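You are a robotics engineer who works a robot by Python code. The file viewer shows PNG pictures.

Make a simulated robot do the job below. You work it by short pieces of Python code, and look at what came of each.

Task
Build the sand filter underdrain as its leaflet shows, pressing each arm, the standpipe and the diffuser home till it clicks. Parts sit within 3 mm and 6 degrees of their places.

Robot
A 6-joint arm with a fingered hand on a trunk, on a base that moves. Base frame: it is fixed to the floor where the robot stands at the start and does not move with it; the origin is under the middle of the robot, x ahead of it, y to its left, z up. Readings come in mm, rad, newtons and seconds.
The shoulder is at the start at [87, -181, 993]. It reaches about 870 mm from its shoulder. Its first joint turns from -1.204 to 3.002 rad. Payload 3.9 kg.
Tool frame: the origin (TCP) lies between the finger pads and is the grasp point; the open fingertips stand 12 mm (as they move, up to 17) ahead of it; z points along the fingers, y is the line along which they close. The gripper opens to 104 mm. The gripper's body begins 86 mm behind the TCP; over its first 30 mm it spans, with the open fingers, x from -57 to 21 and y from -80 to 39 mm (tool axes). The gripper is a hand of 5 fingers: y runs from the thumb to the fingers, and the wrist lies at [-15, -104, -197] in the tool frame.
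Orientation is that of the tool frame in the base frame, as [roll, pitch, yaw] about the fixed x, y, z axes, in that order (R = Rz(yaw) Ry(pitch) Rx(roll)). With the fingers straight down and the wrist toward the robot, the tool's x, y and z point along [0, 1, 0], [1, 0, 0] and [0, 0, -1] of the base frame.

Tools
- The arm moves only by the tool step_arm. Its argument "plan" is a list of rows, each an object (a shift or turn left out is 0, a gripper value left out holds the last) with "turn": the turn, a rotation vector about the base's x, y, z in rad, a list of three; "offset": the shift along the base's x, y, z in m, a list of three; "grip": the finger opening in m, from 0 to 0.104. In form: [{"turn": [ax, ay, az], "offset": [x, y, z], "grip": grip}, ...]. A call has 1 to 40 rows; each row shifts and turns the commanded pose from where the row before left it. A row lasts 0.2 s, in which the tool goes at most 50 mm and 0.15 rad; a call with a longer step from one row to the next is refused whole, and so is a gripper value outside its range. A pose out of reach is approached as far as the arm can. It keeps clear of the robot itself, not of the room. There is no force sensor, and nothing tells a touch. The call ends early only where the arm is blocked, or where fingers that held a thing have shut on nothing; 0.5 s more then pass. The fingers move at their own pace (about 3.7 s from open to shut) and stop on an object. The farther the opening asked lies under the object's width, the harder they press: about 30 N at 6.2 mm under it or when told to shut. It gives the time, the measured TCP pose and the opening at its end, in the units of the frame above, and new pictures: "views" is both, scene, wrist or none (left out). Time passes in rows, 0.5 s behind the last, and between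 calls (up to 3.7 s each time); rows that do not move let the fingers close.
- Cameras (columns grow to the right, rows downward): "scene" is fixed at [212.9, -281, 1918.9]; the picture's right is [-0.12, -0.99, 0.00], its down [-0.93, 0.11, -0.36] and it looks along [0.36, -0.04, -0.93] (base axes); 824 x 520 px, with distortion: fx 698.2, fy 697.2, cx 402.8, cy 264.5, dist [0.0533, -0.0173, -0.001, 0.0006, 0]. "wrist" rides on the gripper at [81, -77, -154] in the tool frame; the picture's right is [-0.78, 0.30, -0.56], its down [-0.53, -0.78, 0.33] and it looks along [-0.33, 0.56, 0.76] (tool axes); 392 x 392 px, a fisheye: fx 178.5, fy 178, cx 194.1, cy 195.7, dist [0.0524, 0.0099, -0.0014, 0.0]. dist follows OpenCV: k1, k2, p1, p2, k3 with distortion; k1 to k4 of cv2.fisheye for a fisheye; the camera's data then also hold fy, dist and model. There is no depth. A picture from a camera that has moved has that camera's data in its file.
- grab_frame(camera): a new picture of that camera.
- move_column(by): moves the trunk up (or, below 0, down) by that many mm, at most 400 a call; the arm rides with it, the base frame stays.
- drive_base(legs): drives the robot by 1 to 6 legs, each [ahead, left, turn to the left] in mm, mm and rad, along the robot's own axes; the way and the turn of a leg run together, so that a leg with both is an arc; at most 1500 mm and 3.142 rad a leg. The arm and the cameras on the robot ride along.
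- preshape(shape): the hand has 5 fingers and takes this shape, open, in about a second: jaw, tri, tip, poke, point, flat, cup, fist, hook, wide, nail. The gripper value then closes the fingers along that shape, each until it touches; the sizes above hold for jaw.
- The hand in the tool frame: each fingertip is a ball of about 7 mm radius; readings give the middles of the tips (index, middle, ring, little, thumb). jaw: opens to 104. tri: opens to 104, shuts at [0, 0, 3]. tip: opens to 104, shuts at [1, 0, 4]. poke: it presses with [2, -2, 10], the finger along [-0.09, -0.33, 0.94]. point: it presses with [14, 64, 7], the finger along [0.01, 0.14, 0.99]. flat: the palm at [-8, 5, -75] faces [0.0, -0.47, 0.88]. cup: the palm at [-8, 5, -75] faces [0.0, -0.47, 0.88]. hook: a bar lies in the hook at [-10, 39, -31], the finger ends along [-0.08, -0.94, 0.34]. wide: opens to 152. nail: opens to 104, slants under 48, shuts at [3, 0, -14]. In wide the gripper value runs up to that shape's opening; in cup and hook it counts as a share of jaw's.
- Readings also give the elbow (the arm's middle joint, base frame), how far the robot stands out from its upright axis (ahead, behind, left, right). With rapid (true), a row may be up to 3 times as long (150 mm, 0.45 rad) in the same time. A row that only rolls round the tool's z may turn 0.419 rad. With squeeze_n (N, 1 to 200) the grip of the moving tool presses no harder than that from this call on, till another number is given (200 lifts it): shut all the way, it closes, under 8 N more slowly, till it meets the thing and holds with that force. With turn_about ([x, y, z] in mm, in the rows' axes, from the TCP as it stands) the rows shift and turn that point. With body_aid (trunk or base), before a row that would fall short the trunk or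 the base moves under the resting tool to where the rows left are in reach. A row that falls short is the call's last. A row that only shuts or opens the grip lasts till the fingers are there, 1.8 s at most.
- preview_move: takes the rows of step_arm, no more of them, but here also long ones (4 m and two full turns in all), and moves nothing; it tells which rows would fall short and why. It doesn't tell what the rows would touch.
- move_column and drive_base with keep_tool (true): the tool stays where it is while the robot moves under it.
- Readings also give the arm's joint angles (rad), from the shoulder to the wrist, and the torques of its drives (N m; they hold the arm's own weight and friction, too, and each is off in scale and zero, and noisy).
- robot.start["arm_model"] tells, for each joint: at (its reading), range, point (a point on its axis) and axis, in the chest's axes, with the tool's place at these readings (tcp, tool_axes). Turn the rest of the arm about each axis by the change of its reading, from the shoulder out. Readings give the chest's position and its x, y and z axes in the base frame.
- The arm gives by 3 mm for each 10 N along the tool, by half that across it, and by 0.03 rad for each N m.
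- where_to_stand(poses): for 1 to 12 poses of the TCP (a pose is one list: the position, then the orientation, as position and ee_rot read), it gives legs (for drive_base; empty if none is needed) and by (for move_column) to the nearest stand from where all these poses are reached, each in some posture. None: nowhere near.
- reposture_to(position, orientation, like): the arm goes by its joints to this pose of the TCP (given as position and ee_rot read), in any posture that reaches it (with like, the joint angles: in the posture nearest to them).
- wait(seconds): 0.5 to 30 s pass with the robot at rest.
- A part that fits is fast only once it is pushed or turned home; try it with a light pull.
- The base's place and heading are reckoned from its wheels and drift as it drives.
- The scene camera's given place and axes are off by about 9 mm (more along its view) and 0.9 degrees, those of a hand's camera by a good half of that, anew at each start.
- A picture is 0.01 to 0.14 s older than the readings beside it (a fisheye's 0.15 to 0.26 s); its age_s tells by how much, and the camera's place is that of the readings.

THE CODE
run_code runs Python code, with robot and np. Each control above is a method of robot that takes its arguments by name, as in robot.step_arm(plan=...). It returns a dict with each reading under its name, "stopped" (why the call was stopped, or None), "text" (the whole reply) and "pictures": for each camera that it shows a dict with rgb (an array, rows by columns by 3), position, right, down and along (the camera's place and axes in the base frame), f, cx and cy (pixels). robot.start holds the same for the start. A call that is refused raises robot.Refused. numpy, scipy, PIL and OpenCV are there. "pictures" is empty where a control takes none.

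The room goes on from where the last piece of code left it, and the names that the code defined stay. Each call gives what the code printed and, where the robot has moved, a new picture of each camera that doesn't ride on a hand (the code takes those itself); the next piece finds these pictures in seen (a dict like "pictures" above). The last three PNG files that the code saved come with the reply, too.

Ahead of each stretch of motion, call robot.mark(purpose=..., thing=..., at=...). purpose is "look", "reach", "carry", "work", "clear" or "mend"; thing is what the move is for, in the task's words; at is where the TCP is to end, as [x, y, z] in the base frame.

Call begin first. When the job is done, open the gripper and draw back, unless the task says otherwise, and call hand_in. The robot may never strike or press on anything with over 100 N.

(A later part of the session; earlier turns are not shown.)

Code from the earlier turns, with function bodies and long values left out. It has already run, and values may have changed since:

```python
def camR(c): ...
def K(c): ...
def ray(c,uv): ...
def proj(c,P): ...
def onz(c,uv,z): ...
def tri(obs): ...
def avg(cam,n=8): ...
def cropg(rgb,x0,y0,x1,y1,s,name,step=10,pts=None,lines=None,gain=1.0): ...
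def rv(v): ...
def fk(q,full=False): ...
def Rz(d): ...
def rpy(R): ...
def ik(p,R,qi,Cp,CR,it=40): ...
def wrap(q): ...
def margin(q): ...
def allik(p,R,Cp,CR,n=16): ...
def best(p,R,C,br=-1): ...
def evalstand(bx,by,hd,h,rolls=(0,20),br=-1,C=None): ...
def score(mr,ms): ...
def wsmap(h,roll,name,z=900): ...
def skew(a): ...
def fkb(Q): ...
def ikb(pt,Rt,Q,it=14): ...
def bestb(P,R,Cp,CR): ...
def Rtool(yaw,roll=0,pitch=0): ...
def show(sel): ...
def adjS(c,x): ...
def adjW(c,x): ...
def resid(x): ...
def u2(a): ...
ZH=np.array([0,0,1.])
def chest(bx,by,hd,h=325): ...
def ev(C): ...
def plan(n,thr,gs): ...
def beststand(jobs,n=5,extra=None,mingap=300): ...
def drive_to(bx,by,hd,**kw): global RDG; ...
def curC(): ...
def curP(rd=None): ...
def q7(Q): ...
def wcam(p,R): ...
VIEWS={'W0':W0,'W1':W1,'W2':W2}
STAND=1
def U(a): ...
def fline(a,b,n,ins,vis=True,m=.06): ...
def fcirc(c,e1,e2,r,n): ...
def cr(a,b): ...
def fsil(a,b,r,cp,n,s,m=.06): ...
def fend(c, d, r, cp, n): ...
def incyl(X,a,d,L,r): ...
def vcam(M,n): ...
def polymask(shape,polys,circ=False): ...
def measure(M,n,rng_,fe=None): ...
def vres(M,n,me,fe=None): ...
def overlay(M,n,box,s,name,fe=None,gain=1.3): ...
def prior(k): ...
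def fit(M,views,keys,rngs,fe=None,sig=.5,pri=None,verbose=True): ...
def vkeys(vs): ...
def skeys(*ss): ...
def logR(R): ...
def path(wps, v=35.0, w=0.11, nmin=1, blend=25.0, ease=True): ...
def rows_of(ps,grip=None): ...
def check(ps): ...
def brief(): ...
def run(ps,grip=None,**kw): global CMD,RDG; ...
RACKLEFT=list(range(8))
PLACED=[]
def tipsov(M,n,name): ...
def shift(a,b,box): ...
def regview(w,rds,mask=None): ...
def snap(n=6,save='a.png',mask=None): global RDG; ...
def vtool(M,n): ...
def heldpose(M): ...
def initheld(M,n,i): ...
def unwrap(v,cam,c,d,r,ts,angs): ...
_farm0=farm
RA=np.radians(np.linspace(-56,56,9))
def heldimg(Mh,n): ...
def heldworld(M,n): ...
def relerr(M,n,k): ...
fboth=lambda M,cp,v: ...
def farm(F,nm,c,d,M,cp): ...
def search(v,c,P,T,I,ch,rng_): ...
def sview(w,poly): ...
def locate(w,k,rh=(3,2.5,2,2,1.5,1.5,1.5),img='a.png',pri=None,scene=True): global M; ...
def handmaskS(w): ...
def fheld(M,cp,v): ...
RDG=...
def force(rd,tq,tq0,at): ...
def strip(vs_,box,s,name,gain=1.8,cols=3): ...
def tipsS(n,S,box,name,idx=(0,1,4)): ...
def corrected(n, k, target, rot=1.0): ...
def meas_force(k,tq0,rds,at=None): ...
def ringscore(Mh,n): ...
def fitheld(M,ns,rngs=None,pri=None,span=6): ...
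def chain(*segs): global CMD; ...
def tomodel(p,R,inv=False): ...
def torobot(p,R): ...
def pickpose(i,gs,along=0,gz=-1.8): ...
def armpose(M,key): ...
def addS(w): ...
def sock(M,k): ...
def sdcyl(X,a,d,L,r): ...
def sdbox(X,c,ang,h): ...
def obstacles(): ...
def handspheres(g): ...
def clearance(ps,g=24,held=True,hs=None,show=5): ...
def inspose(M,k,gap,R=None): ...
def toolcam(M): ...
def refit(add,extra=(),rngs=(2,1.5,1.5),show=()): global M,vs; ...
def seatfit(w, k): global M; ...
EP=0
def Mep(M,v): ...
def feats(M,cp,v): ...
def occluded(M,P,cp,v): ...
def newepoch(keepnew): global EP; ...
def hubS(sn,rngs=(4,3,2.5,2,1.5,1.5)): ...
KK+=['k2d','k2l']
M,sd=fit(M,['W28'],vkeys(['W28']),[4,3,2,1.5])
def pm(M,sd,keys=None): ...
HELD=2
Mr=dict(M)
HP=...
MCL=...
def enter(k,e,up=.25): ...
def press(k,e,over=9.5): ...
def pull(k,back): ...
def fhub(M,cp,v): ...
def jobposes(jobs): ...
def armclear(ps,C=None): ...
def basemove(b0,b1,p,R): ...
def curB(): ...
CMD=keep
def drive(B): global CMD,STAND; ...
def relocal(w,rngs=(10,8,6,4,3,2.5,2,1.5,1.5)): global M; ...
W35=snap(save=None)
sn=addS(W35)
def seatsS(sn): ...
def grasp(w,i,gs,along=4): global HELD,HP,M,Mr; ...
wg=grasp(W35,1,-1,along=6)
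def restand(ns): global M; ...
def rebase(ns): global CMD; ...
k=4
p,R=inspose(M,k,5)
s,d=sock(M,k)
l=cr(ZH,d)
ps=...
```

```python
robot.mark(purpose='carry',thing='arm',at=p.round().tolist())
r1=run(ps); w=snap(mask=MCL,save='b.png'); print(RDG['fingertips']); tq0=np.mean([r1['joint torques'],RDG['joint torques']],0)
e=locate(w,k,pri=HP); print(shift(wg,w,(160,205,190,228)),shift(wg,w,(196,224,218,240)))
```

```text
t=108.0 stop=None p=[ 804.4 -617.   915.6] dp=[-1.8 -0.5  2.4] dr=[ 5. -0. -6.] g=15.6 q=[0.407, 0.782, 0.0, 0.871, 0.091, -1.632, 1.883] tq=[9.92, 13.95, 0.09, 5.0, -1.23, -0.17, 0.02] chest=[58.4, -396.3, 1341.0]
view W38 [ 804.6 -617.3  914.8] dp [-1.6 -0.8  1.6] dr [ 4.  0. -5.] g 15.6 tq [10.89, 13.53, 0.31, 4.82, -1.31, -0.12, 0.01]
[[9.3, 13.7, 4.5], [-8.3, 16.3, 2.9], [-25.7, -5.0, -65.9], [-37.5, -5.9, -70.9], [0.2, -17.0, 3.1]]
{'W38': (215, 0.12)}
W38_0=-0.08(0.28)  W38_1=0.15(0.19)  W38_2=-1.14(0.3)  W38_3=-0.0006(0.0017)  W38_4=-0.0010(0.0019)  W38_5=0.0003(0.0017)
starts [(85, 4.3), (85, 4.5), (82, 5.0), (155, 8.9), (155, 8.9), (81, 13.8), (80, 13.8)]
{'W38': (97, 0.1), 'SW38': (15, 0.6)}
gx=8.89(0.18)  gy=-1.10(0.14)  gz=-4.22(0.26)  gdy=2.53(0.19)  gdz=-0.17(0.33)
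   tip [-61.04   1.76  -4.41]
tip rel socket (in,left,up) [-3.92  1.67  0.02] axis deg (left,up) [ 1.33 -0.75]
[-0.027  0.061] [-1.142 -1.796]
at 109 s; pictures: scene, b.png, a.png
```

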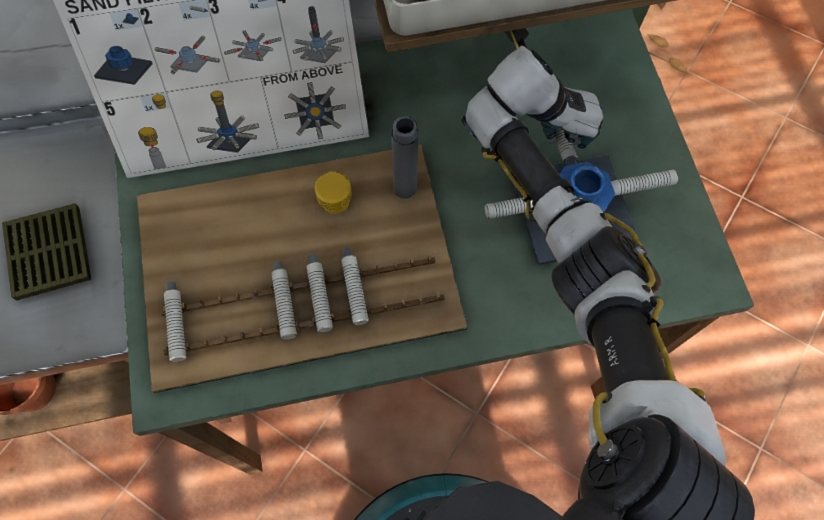

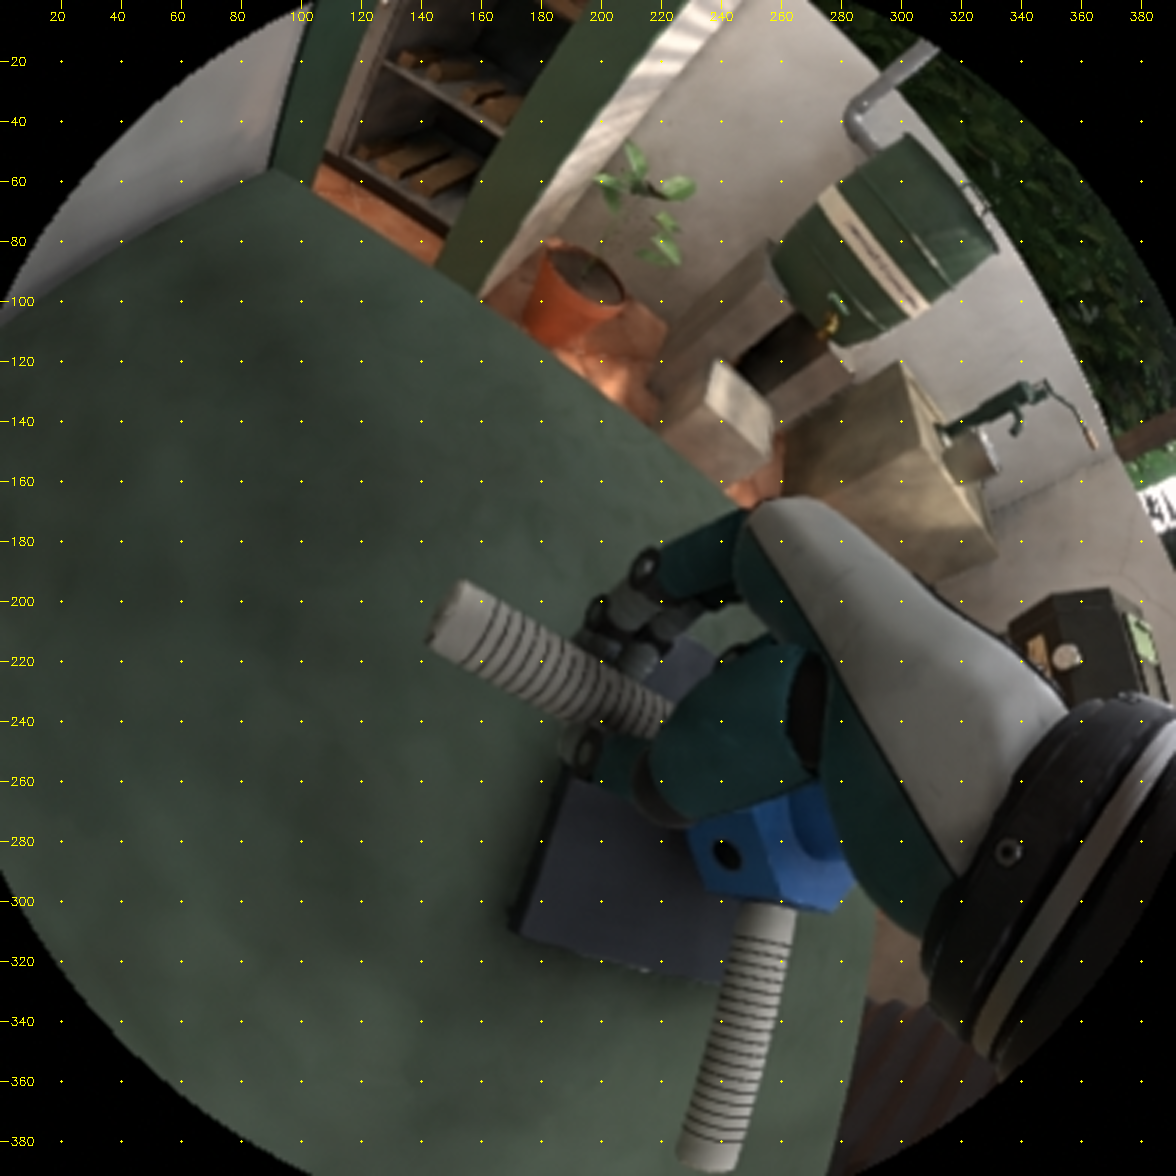

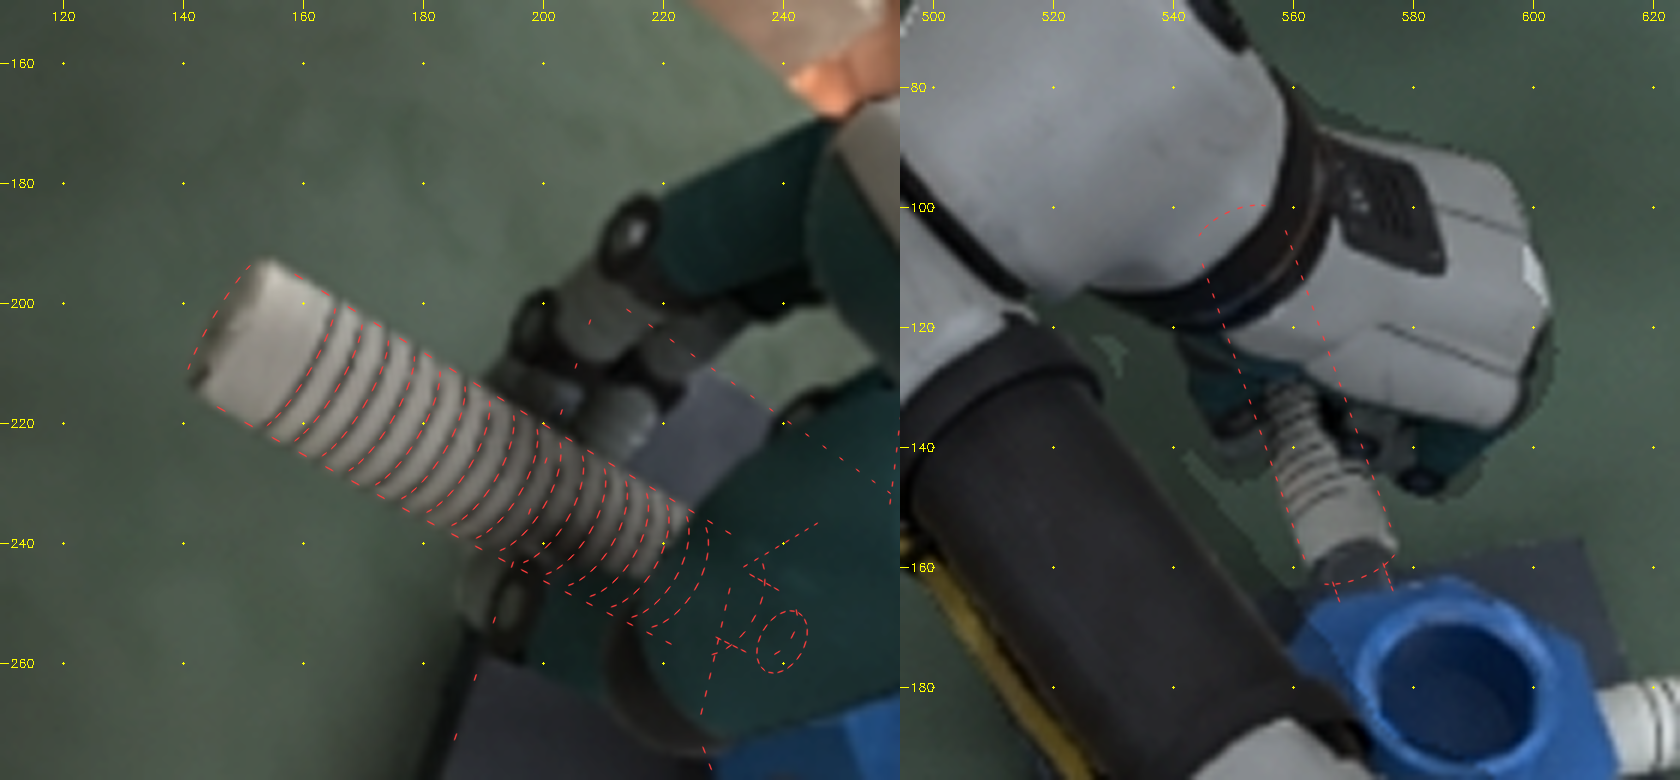

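```python
def armpose(M,key):
    if key[0]=='r': i=key[1]; return np.array([M[f'x{i}'],M[f'y{i}'],M['az']]),u2(M[f'a{i}'])
    k=key[1]; d=u2(M['ha']+45*k); l=np.array([-d[1],d[0],0]); g=lambda s:M.get(f'k{k}{s}',M.get('k'+s,0.))
    d2=d+l*g('y')/62+ZH*g('p')/62; d2/=np.linalg.norm(d2)
    return np.array([M['hx'],M['hy'],M['zs']+g('z')])-d*(M['ap']+g('d'))+l*g('l')-d2*M['al']/2,d2
for q in [a for a in M if a[0]=='k']: del M[q]
M.update(kd=1.35,kz=.7); KK=[a for a in KK if a[0]!='k']+['kd','kz']
def farm(F,nm,c,d,M,cp):
    _farm0(F,nm,c,d,M,cp)
    e=cp-c; sc=cp[2]>1800
    if e@d>M['al']/2: P,T,I,V=F[nm+'_eb'][1]; F[nm+'_eb']=('B',(P,T,I,V&False))
    if e@d<-M['al']/2 and not sc and np.linalg.norm(e)<400: P,T,I,V=F[nm+'_ea'][1]; F[nm+'_ea']=('B',(P,T,I,V&False))
    if np.linalg.norm(e)>400 and not sc: return
    ra=RA[1::2] if sc else RA
    e=e-d*(e@d); e/=np.linalg.norm(e); f=cr(d,e); ts=M['rt']+M['rp']*np.arange(-8,9)
    o=np.cos(ra)[:,None]*e+np.sin(ra)[:,None]*f; P=(c+ts[:,None,None]*d+M['ar']*o[None]).reshape(-1,3)
    T=np.tile(-np.sin(ra)[:,None]*e+np.cos(ra)[:,None]*f,(17,1)); vv=cp-P; L=np.linalg.norm(vv,axis=1)
    F[nm+'_r']=('ring',(P,T,np.tile(d,(len(P),1)),5*(900 if sc else 178)/L*np.sqrt(1-(vv@d/L)**2)>3.0))
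def seatfit(w,k):
    global M
    n=w['name']; w['occ']=[armpose(M,('s',k))]
    M,sd=fit(M,[n],vkeys([n]),[4,3,2,1.5,1.5],fe=fhub,pri={f'{n}_{i}':(0,1 if i<3 else .002) for i in range(6)},verbose=False)
    w['occ']=[]; sn=sview(w,[(0,0),(1,1),(0,1)]); VIEWS[sn]['mask']=handmaskS(w)
    def fe(M,cp,v): F={}; farm(F,'h',*armpose(M,('s',k)),M,cp); return F
    Mh=dict(M); Mh[f'k{k}d']=M['kd']
    Mh,sd=fit(Mh,[n],[f'k{k}{a}' for a in 'dly'],[3,2,2,1.5,1.5],fe=fe,sig=.25,pri={f'k{k}d':(M['kd'],1),f'k{k}l':(0,1),f'k{k}y':(0,1)}); pm(Mh,sd); return Mh
for n in('W33','W34'): VIEWS[n]['arms']=VIEWS[n]['arms']+[('s',-2)]; VIEWS[n]['occ']=[]; VIEWS[n]['wt']=.5
VIEWS['W27']['ep']=EP; VIEWS['W27']['arms']=VIEWS['W27']['arms']+[('s',2)]; VIEWS['W27']['occ']=[]
sd=refit(['W27','W29','W30','W33','W34','SW35','W36','W38'],show=skeys(2))
e=locate(w,k,pri={'gz':(-3.8,.6),'gdz':(-.5,.8)}); Mh=fitheld(M,[w['name']],span=0); relerr(Mh,w['name'],k)
```

```text
hx=697.25(0.2)  hy=-621.39(0.19)  ha=5.49(0.045)  ap=44.90(0.053)  zt=936.13(2.7)  zb=896.73(2.7)  zs=916.04(2.7)  zn=959.92(2.7)  az=886.75(2.7)  al=108.09(0.12)  rp=4.9921(0.0035)  e0x=698.09(0.19)  e0y=-623.09(0.19)  e0a=5.81(0.051)  kd=1.58(0.084)  kz=0.96(0.11)  W0=-3.81(1.5)  W1=-2.85(0.92)  W2=-1.16(2.1)  W3=0.0123(0.00058)  W4=-0.0017(0.00054)  W5=-0.0114(0.00062)  W27_0=-0.77(0.23)  W27_1=0.28(0.22)  W27_2=0.50(0.18)  W27_3=-0.0006(0.00097)  W27_4=0.0003(0.0012)  W27_5=0.0016(0.00095)  W29_0=0.43(0.26)  W29_1=-0.14(0.24)  W29_2=-0.33(0.15)  W29_3=0.0004(0.00094)  W29_4=0.0016(0.00098)  W29_5=-0.0015(0.00064)  W30_0=-0.04(0.18)  W30_1=-0.19(0.19)  W30_2=0.00(0.16)  W30_3=-0.0005(0.0011)  W30_4=0.0000(0.0013)  W30_5=0.0014(0.00075)  W33_0=0.32(0.18)  W33_1=0.05(0.18)  W33_2=-0.24(0.18)  W33_3=0.0014(0.001)  W33_4=-0.0004(0.0014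)  W33_5=0.0024(0.00077)  W34_0=-0.07(0.18)  W34_1=-0.13(0.18)  W34_2=0.15(0.18)  W34_3=0.0008(0.001)  W34_4=-0.0004(0.0014)  W34_5=0.0014(0.00078)  W36_0=-0.01(0.42)  W36_1=-0.04(0.37)  W36_2=-0.14(0.16)  W36_3=-0.0012(0.0011)  W36_4=0.0015(0.00098)  W36_5=-0.0009(0.0012)  W38_0=0.02(0.42)  W38_1=0.06(0.37)  W38_2=-0.63(0.28)  W38_3=-0.0001(0.0015)  W38_4=-0.0007(0.0016)  W38_5=0.0008(0.0015)  st2_0=0.98(0.43)  st2_1=4.08(0.36)  st2_2=0.0084(0.0011)
{'W38': (215, 0.11)}
W38_0=-0.06(0.28)  W38_1=0.08(0.19)  W38_2=-0.77(0.3)  W38_3=0.0002(0.0017)  W38_4=-0.0004(0.0019)  W38_5=0.0009(0.0017)
starts [(103, 4.0), (103, 4.0), (173, 8.9), (173, 9.0), (173, 9.0), (97, 13.9), (97, 13.9)]
{'W38': (97, 0.08), 'SW38': (34, 0.14)}
gx=8.95(0.13)  gy=-1.12(0.08)  gz=-3.74(0.13)  gdy=2.75(0.18)  gdz=-0.09(0.33)
   tip [-61.12   1.99  -3.84]
tip rel socket (in,left,up) [-3.99  1.99  0.14] axis deg (left,up) [ 1.57 -0.79]
starts [(119, 9.2)]
{'W38': (97, 0.09)}
gx=9.16(0.29)  gy=-1.24(0.22)  gz=-4.03(0.39)  gdy=2.94(0.36)  gdz=0.21(0.49)
   tip [-60.9    2.08  -3.79]
tip rel socket (in,left,up) [-4.21  2.08  0.09] axis deg (left,up) [ 1.74 -1.07]
at 109 s; pictures: a.png
```

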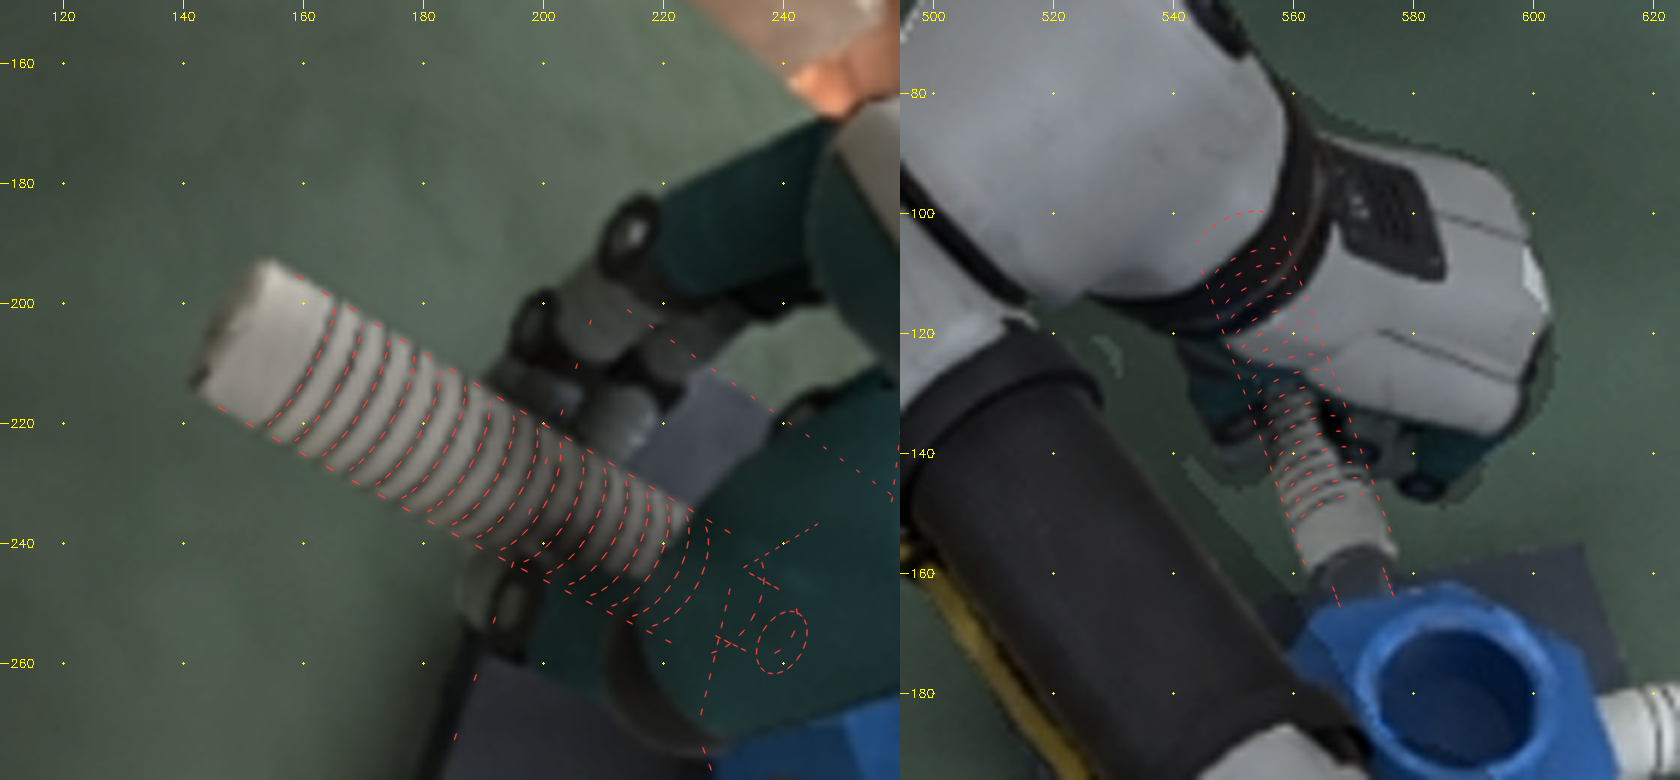

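```python
HP={'gz':(M['gz'],.6),'gdz':(M['gdz'],.7)}
def align(w,k,up=.15):
    robot.mark(purpose='work',thing='arm',at=(CMD[0]+sock(M,k)[1]*18).round().tolist())
    p,R=corrected(w['name'],k,[-1.8,0,up],rot=.8); run(path([(p,R)],nmin=2)); w=snap(mask=MCL,save=None); return locate(w,k,pri=HP,img=None),w
e,w=align(w,k)
ok,e,w=enter(k,e,up=.1)
if ok:
    dd,F,w=press(k,e,over=7.5)
    if F[0]<-9.5: pull(k,11)
```

```text
t=109.3 stop=None p=[ 802.2 -615.8  912.8] dp=[-1.7  0.3  0.3] dr=[-1.  2. -4.] g=15.6 q=[0.438, 0.77, 0.0, 0.833, 0.07, -1.642, 1.883] tq=[11.18, 13.05, 0.11, 4.88, -1.26, -0.2, 0.04] chest=[58.4, -396.2, 1341.0]
view W39 [ 802.4 -616.2  912.5] dp [-1.6 -0.1  0. ] dr [-1.  3. -4.] g 15.6 tq [10.99, 13.46, 0.14, 4.92, -1.32, -0.11, 0.02]
{'W39': (217, 0.1)}
W39_0=0.16(0.28)  W39_1=0.57(0.19)  W39_2=0.21(0.3)  W39_3=0.0005(0.0017)  W39_4=0.0004(0.0019)  W39_5=0.0003(0.0017)
starts [(104, 4.4), (104, 4.4), (104, 4.5), (176, 9.4), (176, 9.4), (70, 14.4), (70, 14.4)]
{'W39': (98, 0.11), 'SW39': (40, 0.16)}
gx=9.44(0.12)  gy=-1.73(0.074)  gz=-4.16(0.11)  gdy=1.76(0.17)  gdz=0.52(0.31)
   tip [-60.67   0.26  -3.58]
tip rel socket (in,left,up) [-2.65 -2.8  -0.46] axis deg (left,up) [-0.55 -0.45]
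t=110.4 stop=None p=[ 804.6 -618.5  912.9] dp=[ 1.4  0.5 -0.2] dr=[-1.  2. -4.] g=15.5 q=[0.438, 0.773, 0.0, 0.827, 0.072, -1.637, 1.878] tq=[10.4, 13.84, 0.02, 5.03, -1.22, -0.02, 0.0] chest=[58.4, -396.3, 1341.0]
view W40 [ 804.4 -618.8  913.1] dp [1.2 0.2 0. ] dr [-0.  3. -4.] g 15.5 tq [10.87, 13.23, -0.04, 4.86, -1.32, -0.11, 0.04]
{'W40': (219, 0.11)}
W40_0=-0.94(0.28)  W40_1=0.62(0.19)  W40_2=0.37(0.3)  W40_3=0.0001(0.0017)  W40_4=0.0004(0.0019)  W40_5=0.0007(0.0017)
starts [(100, 4.5), (100, 4.5), (174, 9.5), (174, 9.5), (174, 9.5), (111, 14.5), (111, 14.5)]
{'W40': (100, 0.06), 'SW40': (32, 0.11)}
gx=9.47(0.12)  gy=-0.95(0.084)  gz=-3.39(0.12)  gdy=0.24(0.19)  gdz=0.03(0.31)
   tip [-60.67  -0.67  -3.36]
tip rel socket (in,left,up) [-3.45 -1.1   0.  ] axis deg (left,up) [-1.93 -0.02]
t=112.1 stop=None p=[ 795.8 -619.4  914.5] dp=[-1.6  1.   1.4] dr=[-1.  2. -4.] g=15.5 q=[0.377, 0.791, 0.0, 0.906, 0.113, -1.67, 1.904] tq=[10.32, 13.75, -0.04, 4.87, -1.16, -0.16, 0.03] chest=[58.4, -396.7, 1341.0]
view W41 [ 796.4 -620.3  914.2] dp [-1.   0.1  1.1] dr [-1.  2. -4.] g 15.5 tq [10.78, 13.98, 0.14, 4.93, -1.28, -0.13, -0.02]
{'W41': (221, 0.11)}
W41_0=-0.22(0.28)  W41_1=0.34(0.17)  W41_2=-0.52(0.29)  W41_3=0.0005(0.0017)  W41_4=-0.0001(0.0019)  W41_5=0.0006(0.0016)
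starts [(96, 3.0), (173, 8.0), (173, 8.0), (173, 8.0), (63, 13.0), (63, 13.0), (63, 13.0)]
{'W41': (95, 0.07), 'SW41': (30, 0.08)}
gx=8.03(0.13)  gy=-0.66(0.081)  gz=-3.73(0.12)  gdy=0.20(0.18)  gdz=0.59(0.32)
   tip [-62.1   -0.43  -3.05]
tip rel socket (in,left,up) [ 5.48  0.19 -0.16] axis deg (left,up) [-1.95 -0.63]
force on part (in,left,up) [-0.1  0.2 -0.1]
t=113.9 stop=None p=[ 783.8 -620.2  912.8] dp=[ 3.   1.6 -0.3] dr=[ 2. -2.  1.] g=15.4 q=[0.264, 0.824, 0.0, 1.052, 0.194, -1.719, 1.965] tq=[6.68, 13.61, 0.15, 3.19, -0.85, -2.58, -0.23] chest=[60.8, -395.6, 1340.3]
view W42 [ 784.  -620.3  912.9] dp [ 3.2  1.6 -0.2] dr [ 2. -3.  1.] g 15.4 tq [6.25, 13.83, -0.07, 3.27, -0.91, -2.71, -0.28]
{'W42': (102, 0.1)}
k4d=1.67(0.031)  k4l=-0.10(0.33)  k4y=-1.10(0.23)
force on part (in,left,up) [-10.7  -1.5  -1.9]
t=115.6 stop=None p=[ 787.1 -620.4  913.4] dp=[-4.7  0.5  0.3] dr=[ 3.  7. -8.] g=15.5 q=[0.335, 0.801, 0.0, 0.956, 0.15, -1.693, 1.925] tq=[10.89, 17.09, 0.12, 4.48, -2.47, 1.09, 0.21] chest=[55.8, -395.7, 1339.7]
view W43 [ 787.  -620.6  913.3] dp [-4.8  0.3  0.1] dr [ 3.  7. -9.] g 15.5 tq [11.14, 17.31, -0.01, 4.48, -2.38, 1.12, 0.26]
{'W43': (95, 0.11)}
k4d=1.80(0.033)  k4l=-0.19(0.35)  k4y=-0.87(0.24)
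force on part (in,left,up) [ 6.9 -5.1  0.9]
{'W43': (214, 0.12)}
W43_0=0.32(0.28)  W43_1=0.34(0.16)  W43_2=-0.28(0.29)  W43_3=0.0003(0.0017)  W43_4=0.0000(0.0019)  W43_5=0.0009(0.0016)
starts [(77, 3.2), (77, 3.2), (166, 8.2), (166, 8.2), (166, 8.2), (98, 13.1), (98, 13.1)]
{'W43': (94, 0.08), 'SW43': (29, 0.09)}
gx=8.16(0.14)  gy=-2.14(0.086)  gz=-3.98(0.13)  gdy=2.18(0.2)  gdz=1.06(0.35)
   tip [-61.93   0.32  -2.78]
tip rel socket (in,left,up) [14.09  0.18 -0.81] axis deg (left,up) [-0.41 -0.77]
at 116 s; pictures: scene, a.png, b.png
```

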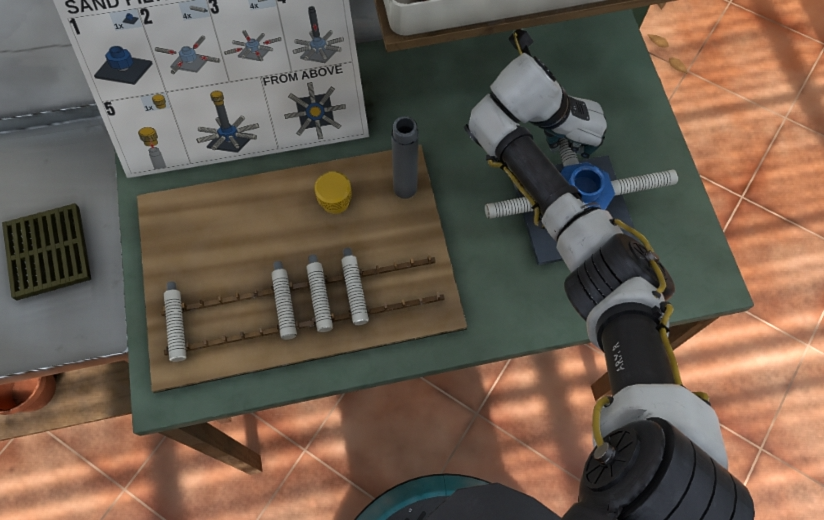

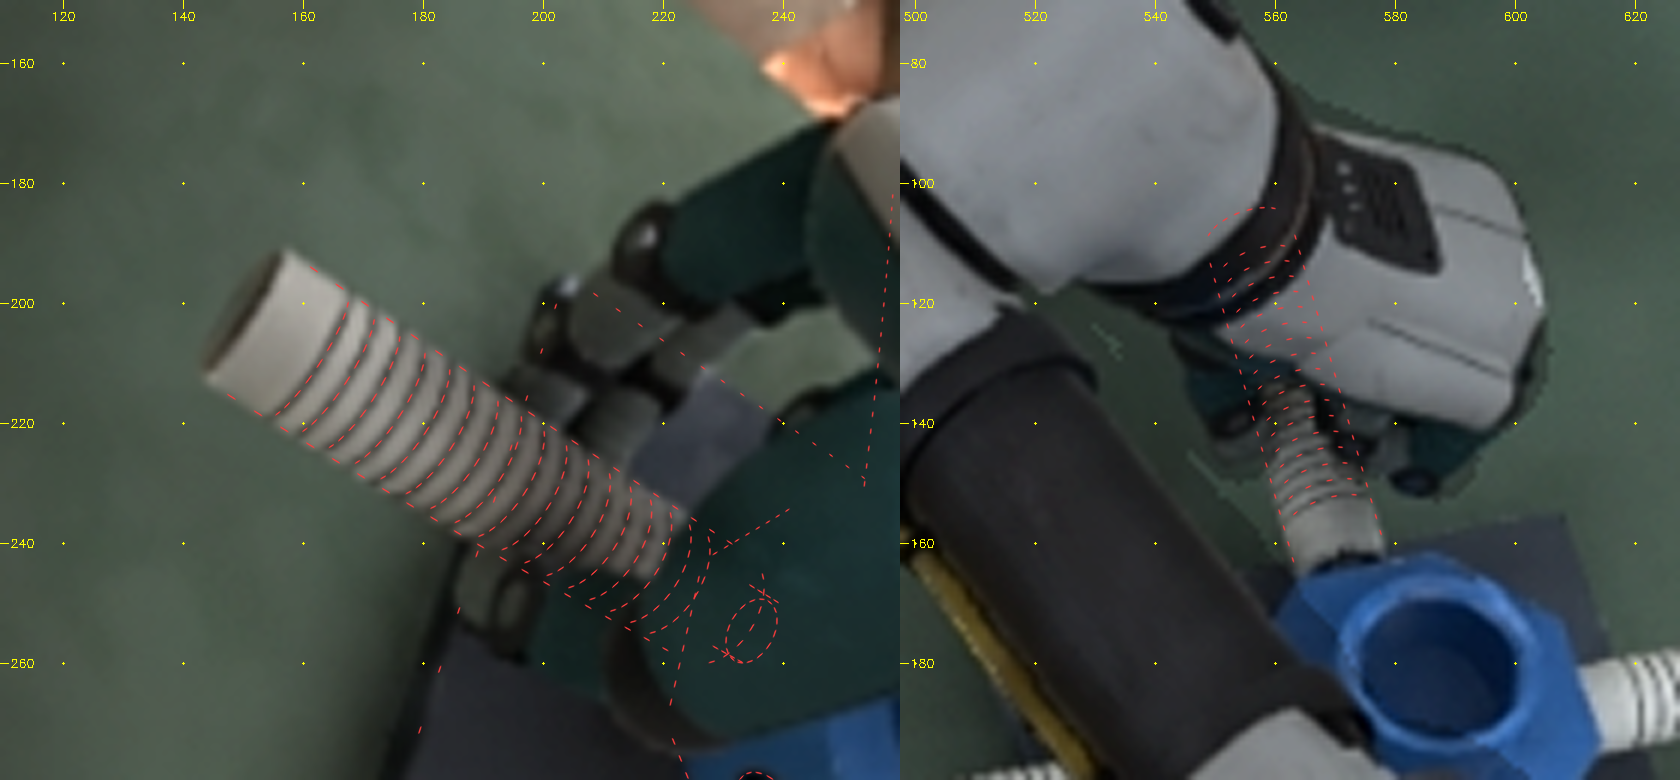

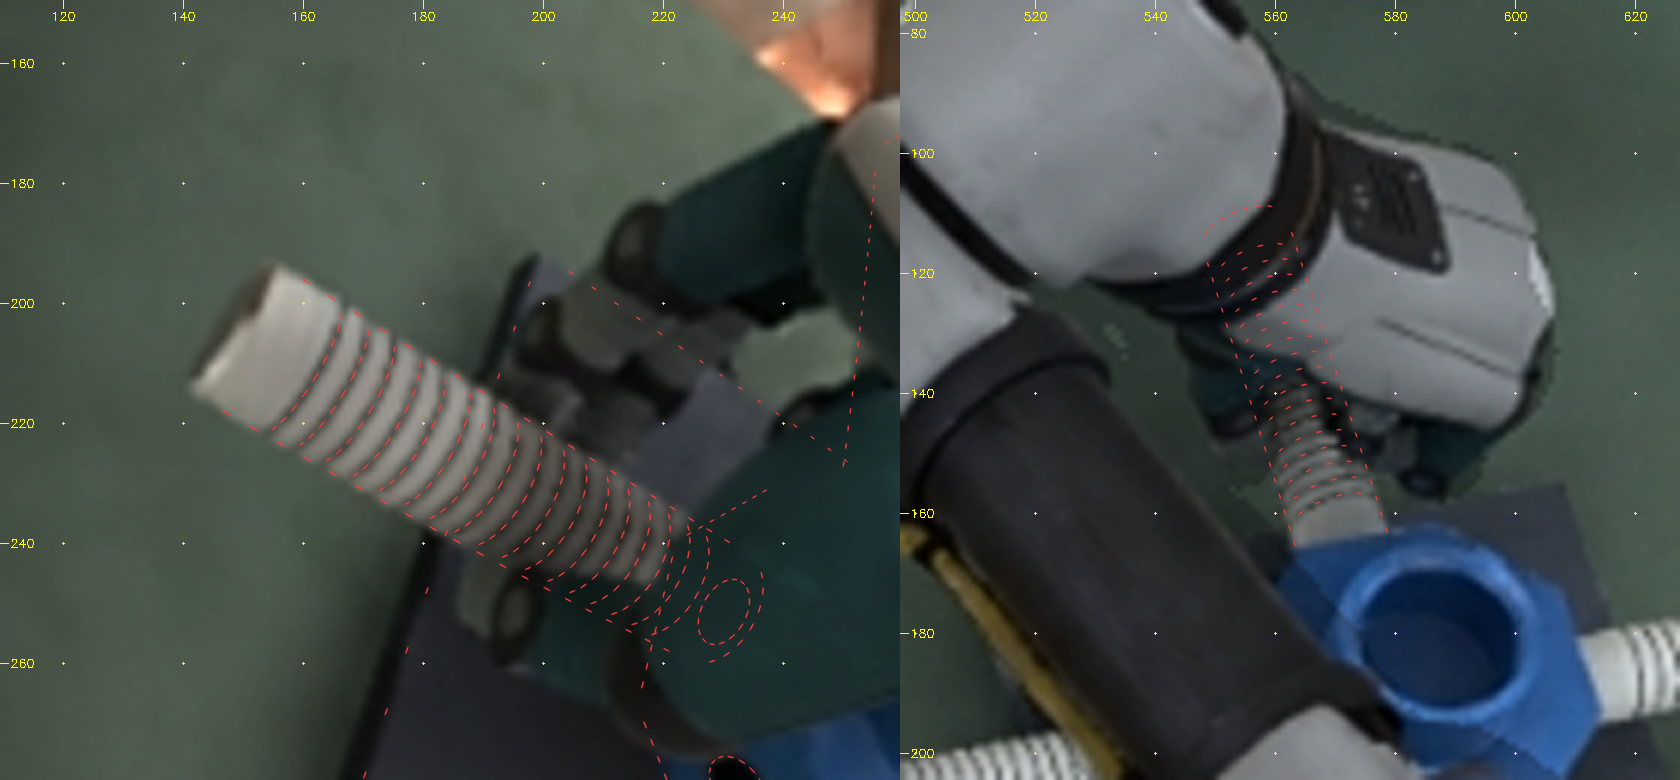

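```python
PLACED.append(4); s,d=sock(M,4)
pg,Rg=pickpose(0,-1,along=4)
keep=CMD; rel=(CMD[0]+d*4,CMD[1]); CMD=list(rel)
ps=chain(([(CMD[0]+ZH*27,CMD[1]@rv([-.2,0,0]))],dict(v=14,ease=False)),
 ([torobot([772,-575,947],Rtool(-70,-10)),torobot([745,-515,953],Rtool(-47,-3)),torobot([700,-460,954],Rtool(-24)),torobot([630,-320,944],Rtool(25)),(pg+[0,-25,48],Rg),(pg+ZH*32,Rg)],dict(v=45,w=.14,blend=15)))
print(np.array([a for a,b in ps]).round()[:10]); clearance(ps,40,held=False,show=6); armclear(ps); CMD=keep; t=check([rel]+ps+[(pg,Rg)])
```

```text
[[ 788. -621.  927.]
 [ 788. -621.  940.]
 [ 784. -611.  942.]
 [ 775. -592.  945.]
 [ 766. -572.  948.]
 [ 758. -553.  950.]
 [ 749. -533.  952.]
 [ 738. -513.  953.]
 [ 723. -495.  953.]
 [ 708. -476.  954.]]
  hand-s4:  [ 1  2  8  8  9 19 35 54 73 94 99 99 99 99 99 99 99 99 99 99 99 99 99 99 99 99 99]
  hand-s-2:  [69 72 69 59 50 42 34 26 16 13 16 24 31 51 73 89 99 99 99 99 99 99 99 99 99 99 99]
  hand-neck:  [15 21 27 27 30 34 40 48 58 70 84 99 99 99 99 99 99 99 99 99 99 99 99 99 99 99 99]
  hand-r0:  [99 99 99 99 99 99 99 99 99 99 99 99 99 99 99 99 99 99 99 99 99 99 90 57 30 17 15]
  hand-shelf:  [24 21 19 17 21 35 53 73 97 99 99 99 99 99 99 99 99 99 99 99 99 99 99 99 99 99 99]
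  hand-hub:  [20 32 28 23 23 24 31 41 53 67 82 97 99 99 99 99 99 99 99 99 99 99 99 99 99 99 99]
  hand-r3:  [99 99 99 99 99 99 99 99 99 99 99 99 99 99 99 99 99 99 80 48 28 27 25 31 54 78 98]
  hand-r4:  [99 99 99 99 99 99 99 99 99 99 99 99 99 99 99 99 99 67 38 29 27 28 44 71 95 99 99]
  hand-r5:  [99 99 99 99 99 99 99 99 99 99 99 99 99 99 99 80 55 33 30 29 38 61 87 99 99 99 99]
  links-shelf [41 40 52 77 99 99 99 99 99 99 99 99 99 99 99 99 99 99 99 99 99 99 99 99 99 99 99]
  links-pipe [48 34 33 40 55 74 93 99 99 99 99 99 99 99 99 99 99 99 99 99 99 99 99 99 99 99 99]
margins [0.34 0.29 0.26 0.24 0.23 0.24 0.26 0.3  0.34 0.38 0.43 0.48 0.52 0.53 0.51 0.49 0.48 0.48 0.52 0.56 0.62 0.55 0.49 0.43 0.39 0.35 0.31 0.29 0.3 ]
every row is in reach
fingertips at the last pose, as now bent (base frame): [[550.0, 41.0, 882.0], [568.0, 45.0, 883.0], [585.0, 26.0, 952.0], [597.0, 26.0, 957.0], [563.0, 11.0, 883.0]]
at 116 s; pictures: scene
```

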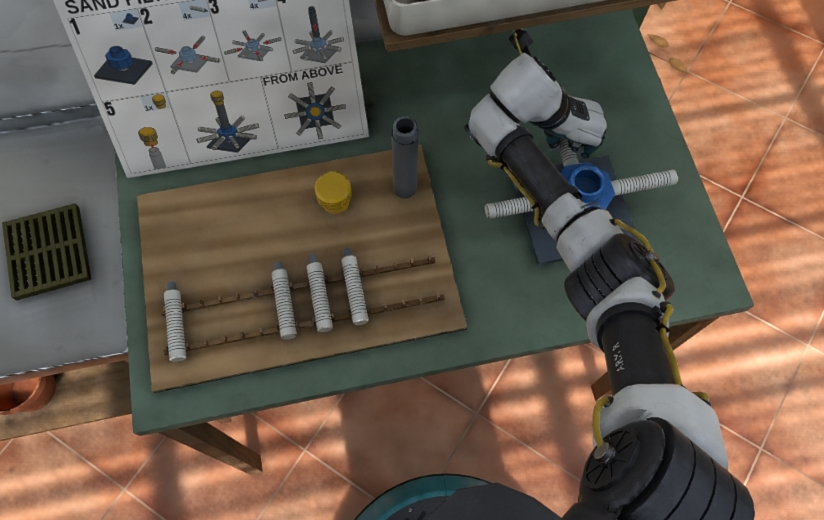

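```python
robot.mark(purpose='clear',thing='arm',at=ps[1][0].round().tolist())
rel=(rel[0]+[0,1.5,0],rel[1]); ps[0]=(ps[0][0]+[0,1.5,0],ps[0][1]); ps[1]=(ps[1][0]+[0,1.5,1],ps[1][1]); ps[2]=(ps[2][0]+[0,0,1.5],ps[2][1])
run([rel]*2,grip=[None,40])
robot.mark(purpose='reach',thing='arm',at=pg.round().tolist())
run(ps); w=snap(save=None); M,sd=fit(M,[w['name']],vkeys([w['name']]),[5,4,3,2,1.5]); pm(M,sd)
sn=addS(w); hubS(sn)
def seatsS(sn):
    Mh=dict(M); ks=[k for t,k in VIEWS[sn]['arms'] if t=='s']
    for k in ks: Mh[f'k{k}d']=M['kd']
    Mh,sd=fit(Mh,[sn],['hx','hy','ha']+[f'k{k}d' for k in ks],[2,1.5,1.5,1.5],fe=fhub,sig=.25); pm(Mh,sd); return Mh
seatsS(sn)
wg=grasp(w,0,-1,along=4)
```

```text
t=117.7 stop=None p=[ 786.3 -620.9  913. ] dp=[-1.5 -1.1 -0.1] dr=[-2.  4. -3.] g=41.2 q=[0.309, 0.808, 0.0, 0.993, 0.161, -1.705, 1.941] tq=[9.9, 13.62, -0.02, 4.71, -1.27, -0.17, 0.02] chest=[57.6, -396.2, 1340.6]
t=124.5 stop=None p=[559.3  28.5 919. ] dp=[-2.5 -0.5  2. ] dr=[-0. -4. -3.] g=41.2 q=[0.721, -0.12, 0.0, 1.044, 0.354, -1.293, -0.787] tq=[17.87, -1.66, 0.03, 7.35, -0.15, 0.54, 0.05] chest=[56.5, -392.2, 1340.0]
view W44 [558.9  28.4 918.7] dp [-2.9 -0.7  1.8] dr [-0. -4. -3.] g 41.2 tq [18.01, -1.77, 0.19, 7.24, -0.18, 0.59, 0.01]
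{'W44': (348, 0.11)}
W44_0=0.44(0.079)  W44_1=-0.15(0.11)  W44_2=-0.47(0.16)  W44_3=0.0008(0.0013)  W44_4=0.0022(0.0009)  W44_5=-0.0008(0.00068)
{'SW44': (610, 0.16)}
hub by scene [-0.01, -0.01, -0.02]
{'SW44': (609, 0.15)}
hx=697.27(0.04)  hy=-621.48(0.036)  ha=5.4711(0.02)  k0d=1.56(0.063)  k2d=1.47(0.064)  k-2d=1.79(0.06)  k4d=1.47(0.073)
tracking error [-2.5 -0.8  1.3]
t=126.7 stop=None p=[561.4  28.8 884.6] dp=[-2.2 -0.5  1. ] dr=[-1.  1. -2.] g=41.2 q=[0.737, -0.108, 0.0, 0.908, 0.38, -1.185, -0.836] tq=[18.16, -1.69, 0.33, 7.29, -0.14, 0.47, 0.03] chest=[56.5, -392.2, 1340.0]
view W45 [561.4  28.6 884.6] dp [-2.2 -0.7  1. ] dr [-1.  1. -2.] g 41.2 tq [18.51, -2.01, 0.08, 7.29, -0.15, 0.56, 0.01]
error at grasp [-0.4 -0.2 -0.6]
t=129.0 stop=None p=[561.5  28.3 884.8] dp=[-2.1 -1.   1.2] dr=[-3.  1. -2.] g=18.7 q=[0.735, -0.108, 0.0, 0.911, 0.382, -1.189, -0.836] tq=[18.76, -1.97, 0.41, 7.21, -0.18, 0.62, 0.0] chest=[56.5, -392.3, 1340.0]
view W46 [561.5  28.2 885. ] dp [-2.1 -1.1  1.3] dr [-2.  1. -2.] g 18.6 tq [18.33, -1.97, 0.04, 7.44, -0.19, 0.57, 0.01]
[[9.1, 16.1, 4.0], [-8.2, 16.6, 3.3], [-24.3, -7.1, -64.1], [-35.4, -6.8, -69.0], [0.4, -17.1, 1.9]]
rack pose in hand [np.float64(3.6), np.float64(0.86), np.float64(-2.65), np.float64(0.08), np.float64(-0.14)]
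{'W46': (84, 0.13)}
W46_0=-0.00(0.15)  W46_1=-0.09(0.13)  W46_2=-0.96(0.2)  W46_3=-0.0001(0.0017)  W46_4=0.0013(0.001)  W46_5=0.0003(0.0012)
starts [(93, -1.7), (93, -1.7), (186, 3.3), (186, 3.3), (186, 3.3), (108, 8.4), (108, 8.4)]
{'W46': (87, 0.09), 'SW46': (59, 0.2)}
gx=3.28(0.15)  gy=0.40(0.16)  gz=-3.05(0.24)  gdy=0.11(0.28)  gdz=-1.41(0.29)
   tip [-66.84   0.53  -4.65]
at 129 s; pictures: scene, a.png
```

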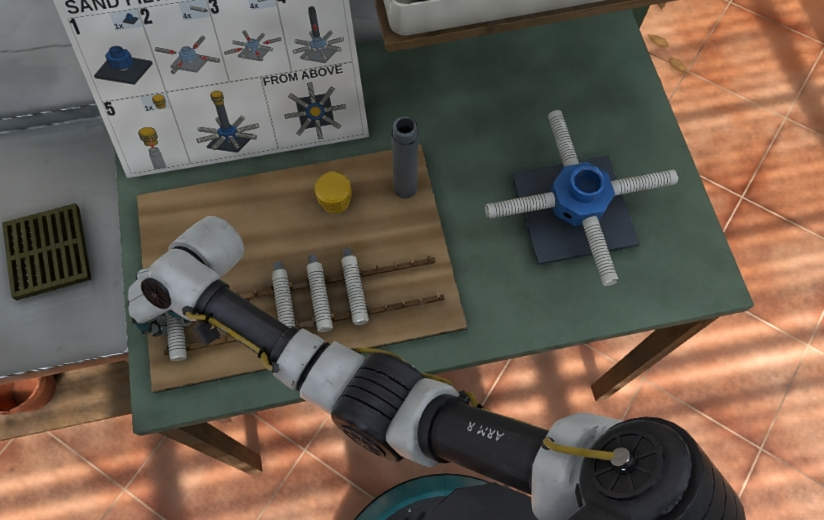

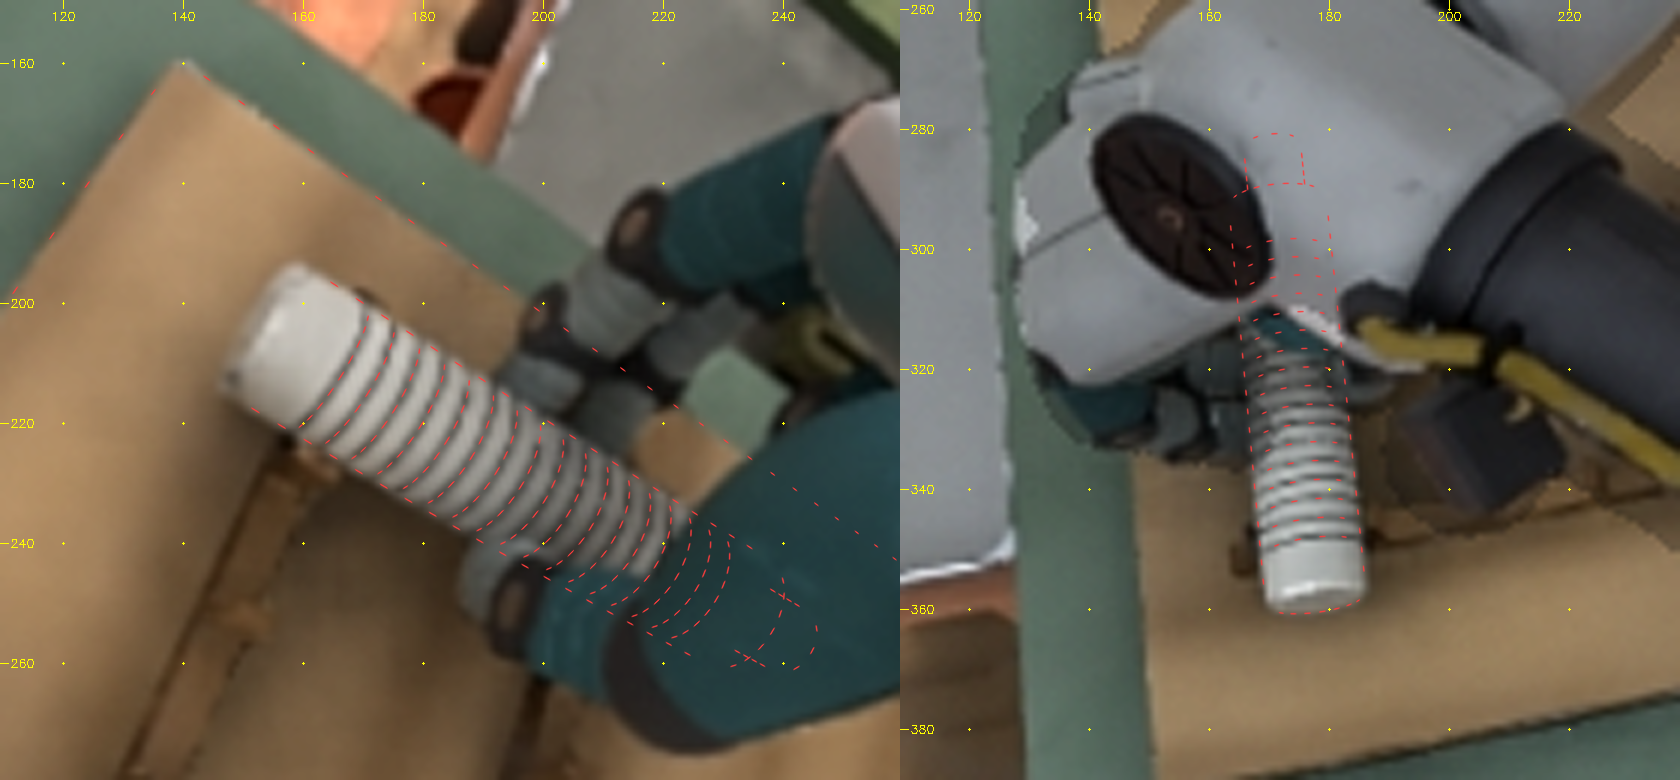

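```python
CMD=[CMD[0]+[-1.5,-.6,1],CMD[1]]
M['gdz']=-.9; HP={'gz':(M['gz'],.6),'gdz':(M['gdz'],.8)}
k=-3; p,R=inspose(M,k,5); s,d=sock(M,k); l=cr(ZH,d)
ps=chain(([(CMD[0]+[0,0,24],CMD[1])],dict(v=12,ease=False)),
 ([(CMD[0]+[0,-5,48],CMD[1]),torobot([630,-320,942],Rtool(25)),torobot([700,-460,954],Rtool(-22)),(p-d*10+ZH*30-l*22,R),(p-d*12,R),(p-d*5,R)],dict(v=45,w=.14,blend=12)),([(p,R)],dict(v=5.1,ease=False)))
print(np.array([a for a,b in ps]).round()[-7:]); clearance(ps,show=5); armclear(ps); t=check(ps+[(p+d*27,R)])
keep=CMD; CMD=[p,R]; clearance([(p+d*22,R)],held=False); CMD=keep
```

```text
[[ 685. -436.  952.]
 [ 697. -459.  954.]
 [ 720. -482.  950.]
 [ 746. -504.  946.]
 [ 770. -522.  926.]
 [ 773. -532.  914.]
 [ 770. -536.  914.]]
  part-hub:  [99 99 99 99 99 99 99 99 99 99 99 99 99 99 99 99 81 61 40 23 14  8  3]
  hand-table:  [ 6 18 32 47 51 52 53 54 55 56 57 58 59 61 63 65 67 69 67 63 42 31 31]
  part-table:  [ 8 20 35 49 53 54 55 56 57 58 59 61 62 64 66 68 70 72 70 66 46 34 34]
  hand-s-2:  [99 99 99 99 99 99 99 99 99 99 99 99 99 82 64 40 23 18 13 20 36 34 31]
  part-s-2:  [99 99 99 99 99 99 99 99 99 99 99 96 68 45 26 17 13 14 14 16 19 23 21]
  part-s4:  [99 99 99 99 99 99 99 99 99 99 99 99 99 99 99 99 99 99 88 63 36 24 21]
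  hand-r3:  [99 99 99 87 61 34 25 26 31 57 92 99 99 99 99 99 99 99 99 99 99 99 99]
  part-neck:  [99 99 99 99 99 99 99 99 99 99 99 99 99 99 99 99 99 78 57 41 35 30 26]
margins [0.3  0.3  0.3  0.33 0.37 0.42 0.47 0.54 0.62 0.57 0.52 0.48 0.48 0.49 0.5  0.52 0.53 0.47 0.46 0.48 0.54 0.54 0.53 0.41]
every row is in reach
fingertips at the last pose, as now bent (base frame): [[771.0, -560.0, 909.0], [760.0, -573.0, 910.0], [731.0, -571.0, 977.0], [723.0, -581.0, 982.0], [740.0, -546.0, 911.0]]
  hand-neck:  [15]
  hand-hub:  [16]
  hand-s-2:  [17]
  hand-s4:  [20]
  hand-table:  [31]
at 129 s; pictures: scene
```

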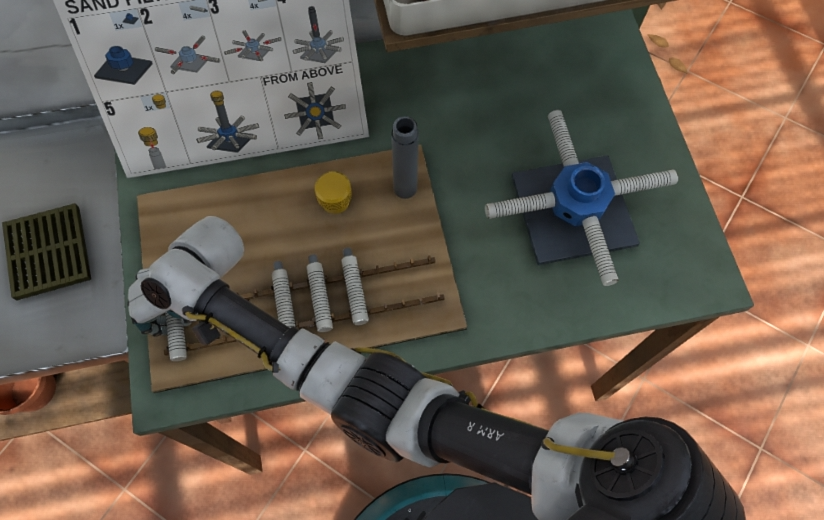

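```python
def carry(ps,k):
    global tq0
    robot.mark(purpose='carry',thing='arm',at=ps[-1][0].round().tolist())
    r1=run(ps); w=snap(mask=MCL,save=None); print(RDG['fingertips']); tq0=np.mean([r1['joint torques'],RDG['joint torques']],0)
    return locate(w,k,pri=HP),w
e,w=carry(ps,k)
```

```text
t=135.1 stop=None p=[ 771.3 -534.4  912.3] dp=[ 1.7  1.7 -1.4] dr=[-2.  1.  4.] g=18.1 q=[-0.063, 0.864, 0.0, 1.511, 0.215, -1.426, 1.574] tq=[7.82, 13.12, 0.05, 3.84, -1.4, 0.04, -0.04] chest=[56.6, -398.2, 1340.1]
view W47 [ 771.2 -534.9  912.2] dp [ 1.7  1.2 -1.5] dr [-1.  1.  4.] g 18.1 tq [7.37, 13.41, -0.08, 4.36, -1.29, 0.1, 0.04]
[[9.1, 16.1, 4.0], [-8.2, 16.6, 3.3], [-25.2, -3.9, -64.7], [-36.8, -5.4, -71.4], [1.4, -17.2, 3.2]]
{'W47': (300, 0.11)}
W47_0=-0.38(0.08)  W47_1=0.52(0.089)  W47_2=0.20(0.17)  W47_3=0.0020(0.001)  W47_4=-0.0003(0.0013)  W47_5=-0.0011(0.00063)
starts [(74, -1.0), (74, -1.0), (-47, 1.2), (114, 4.4), (113, 4.4), (62, 9.0), (60, 9.1)]
{'W47': (84, 0.07), 'SW47': (11, 0.28)}
gx=4.39(0.17)  gy=0.24(0.14)  gz=-3.99(0.24)  gdy=-0.17(0.22)  gdz=-0.76(0.35)
   tip [-65.74   0.05  -4.86]
tip rel socket (in,left,up) [-8.27 -0.42 -0.51] axis deg (left,up) [-0.11 -0.13]
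at 136 s; pictures: scene, a.png
```

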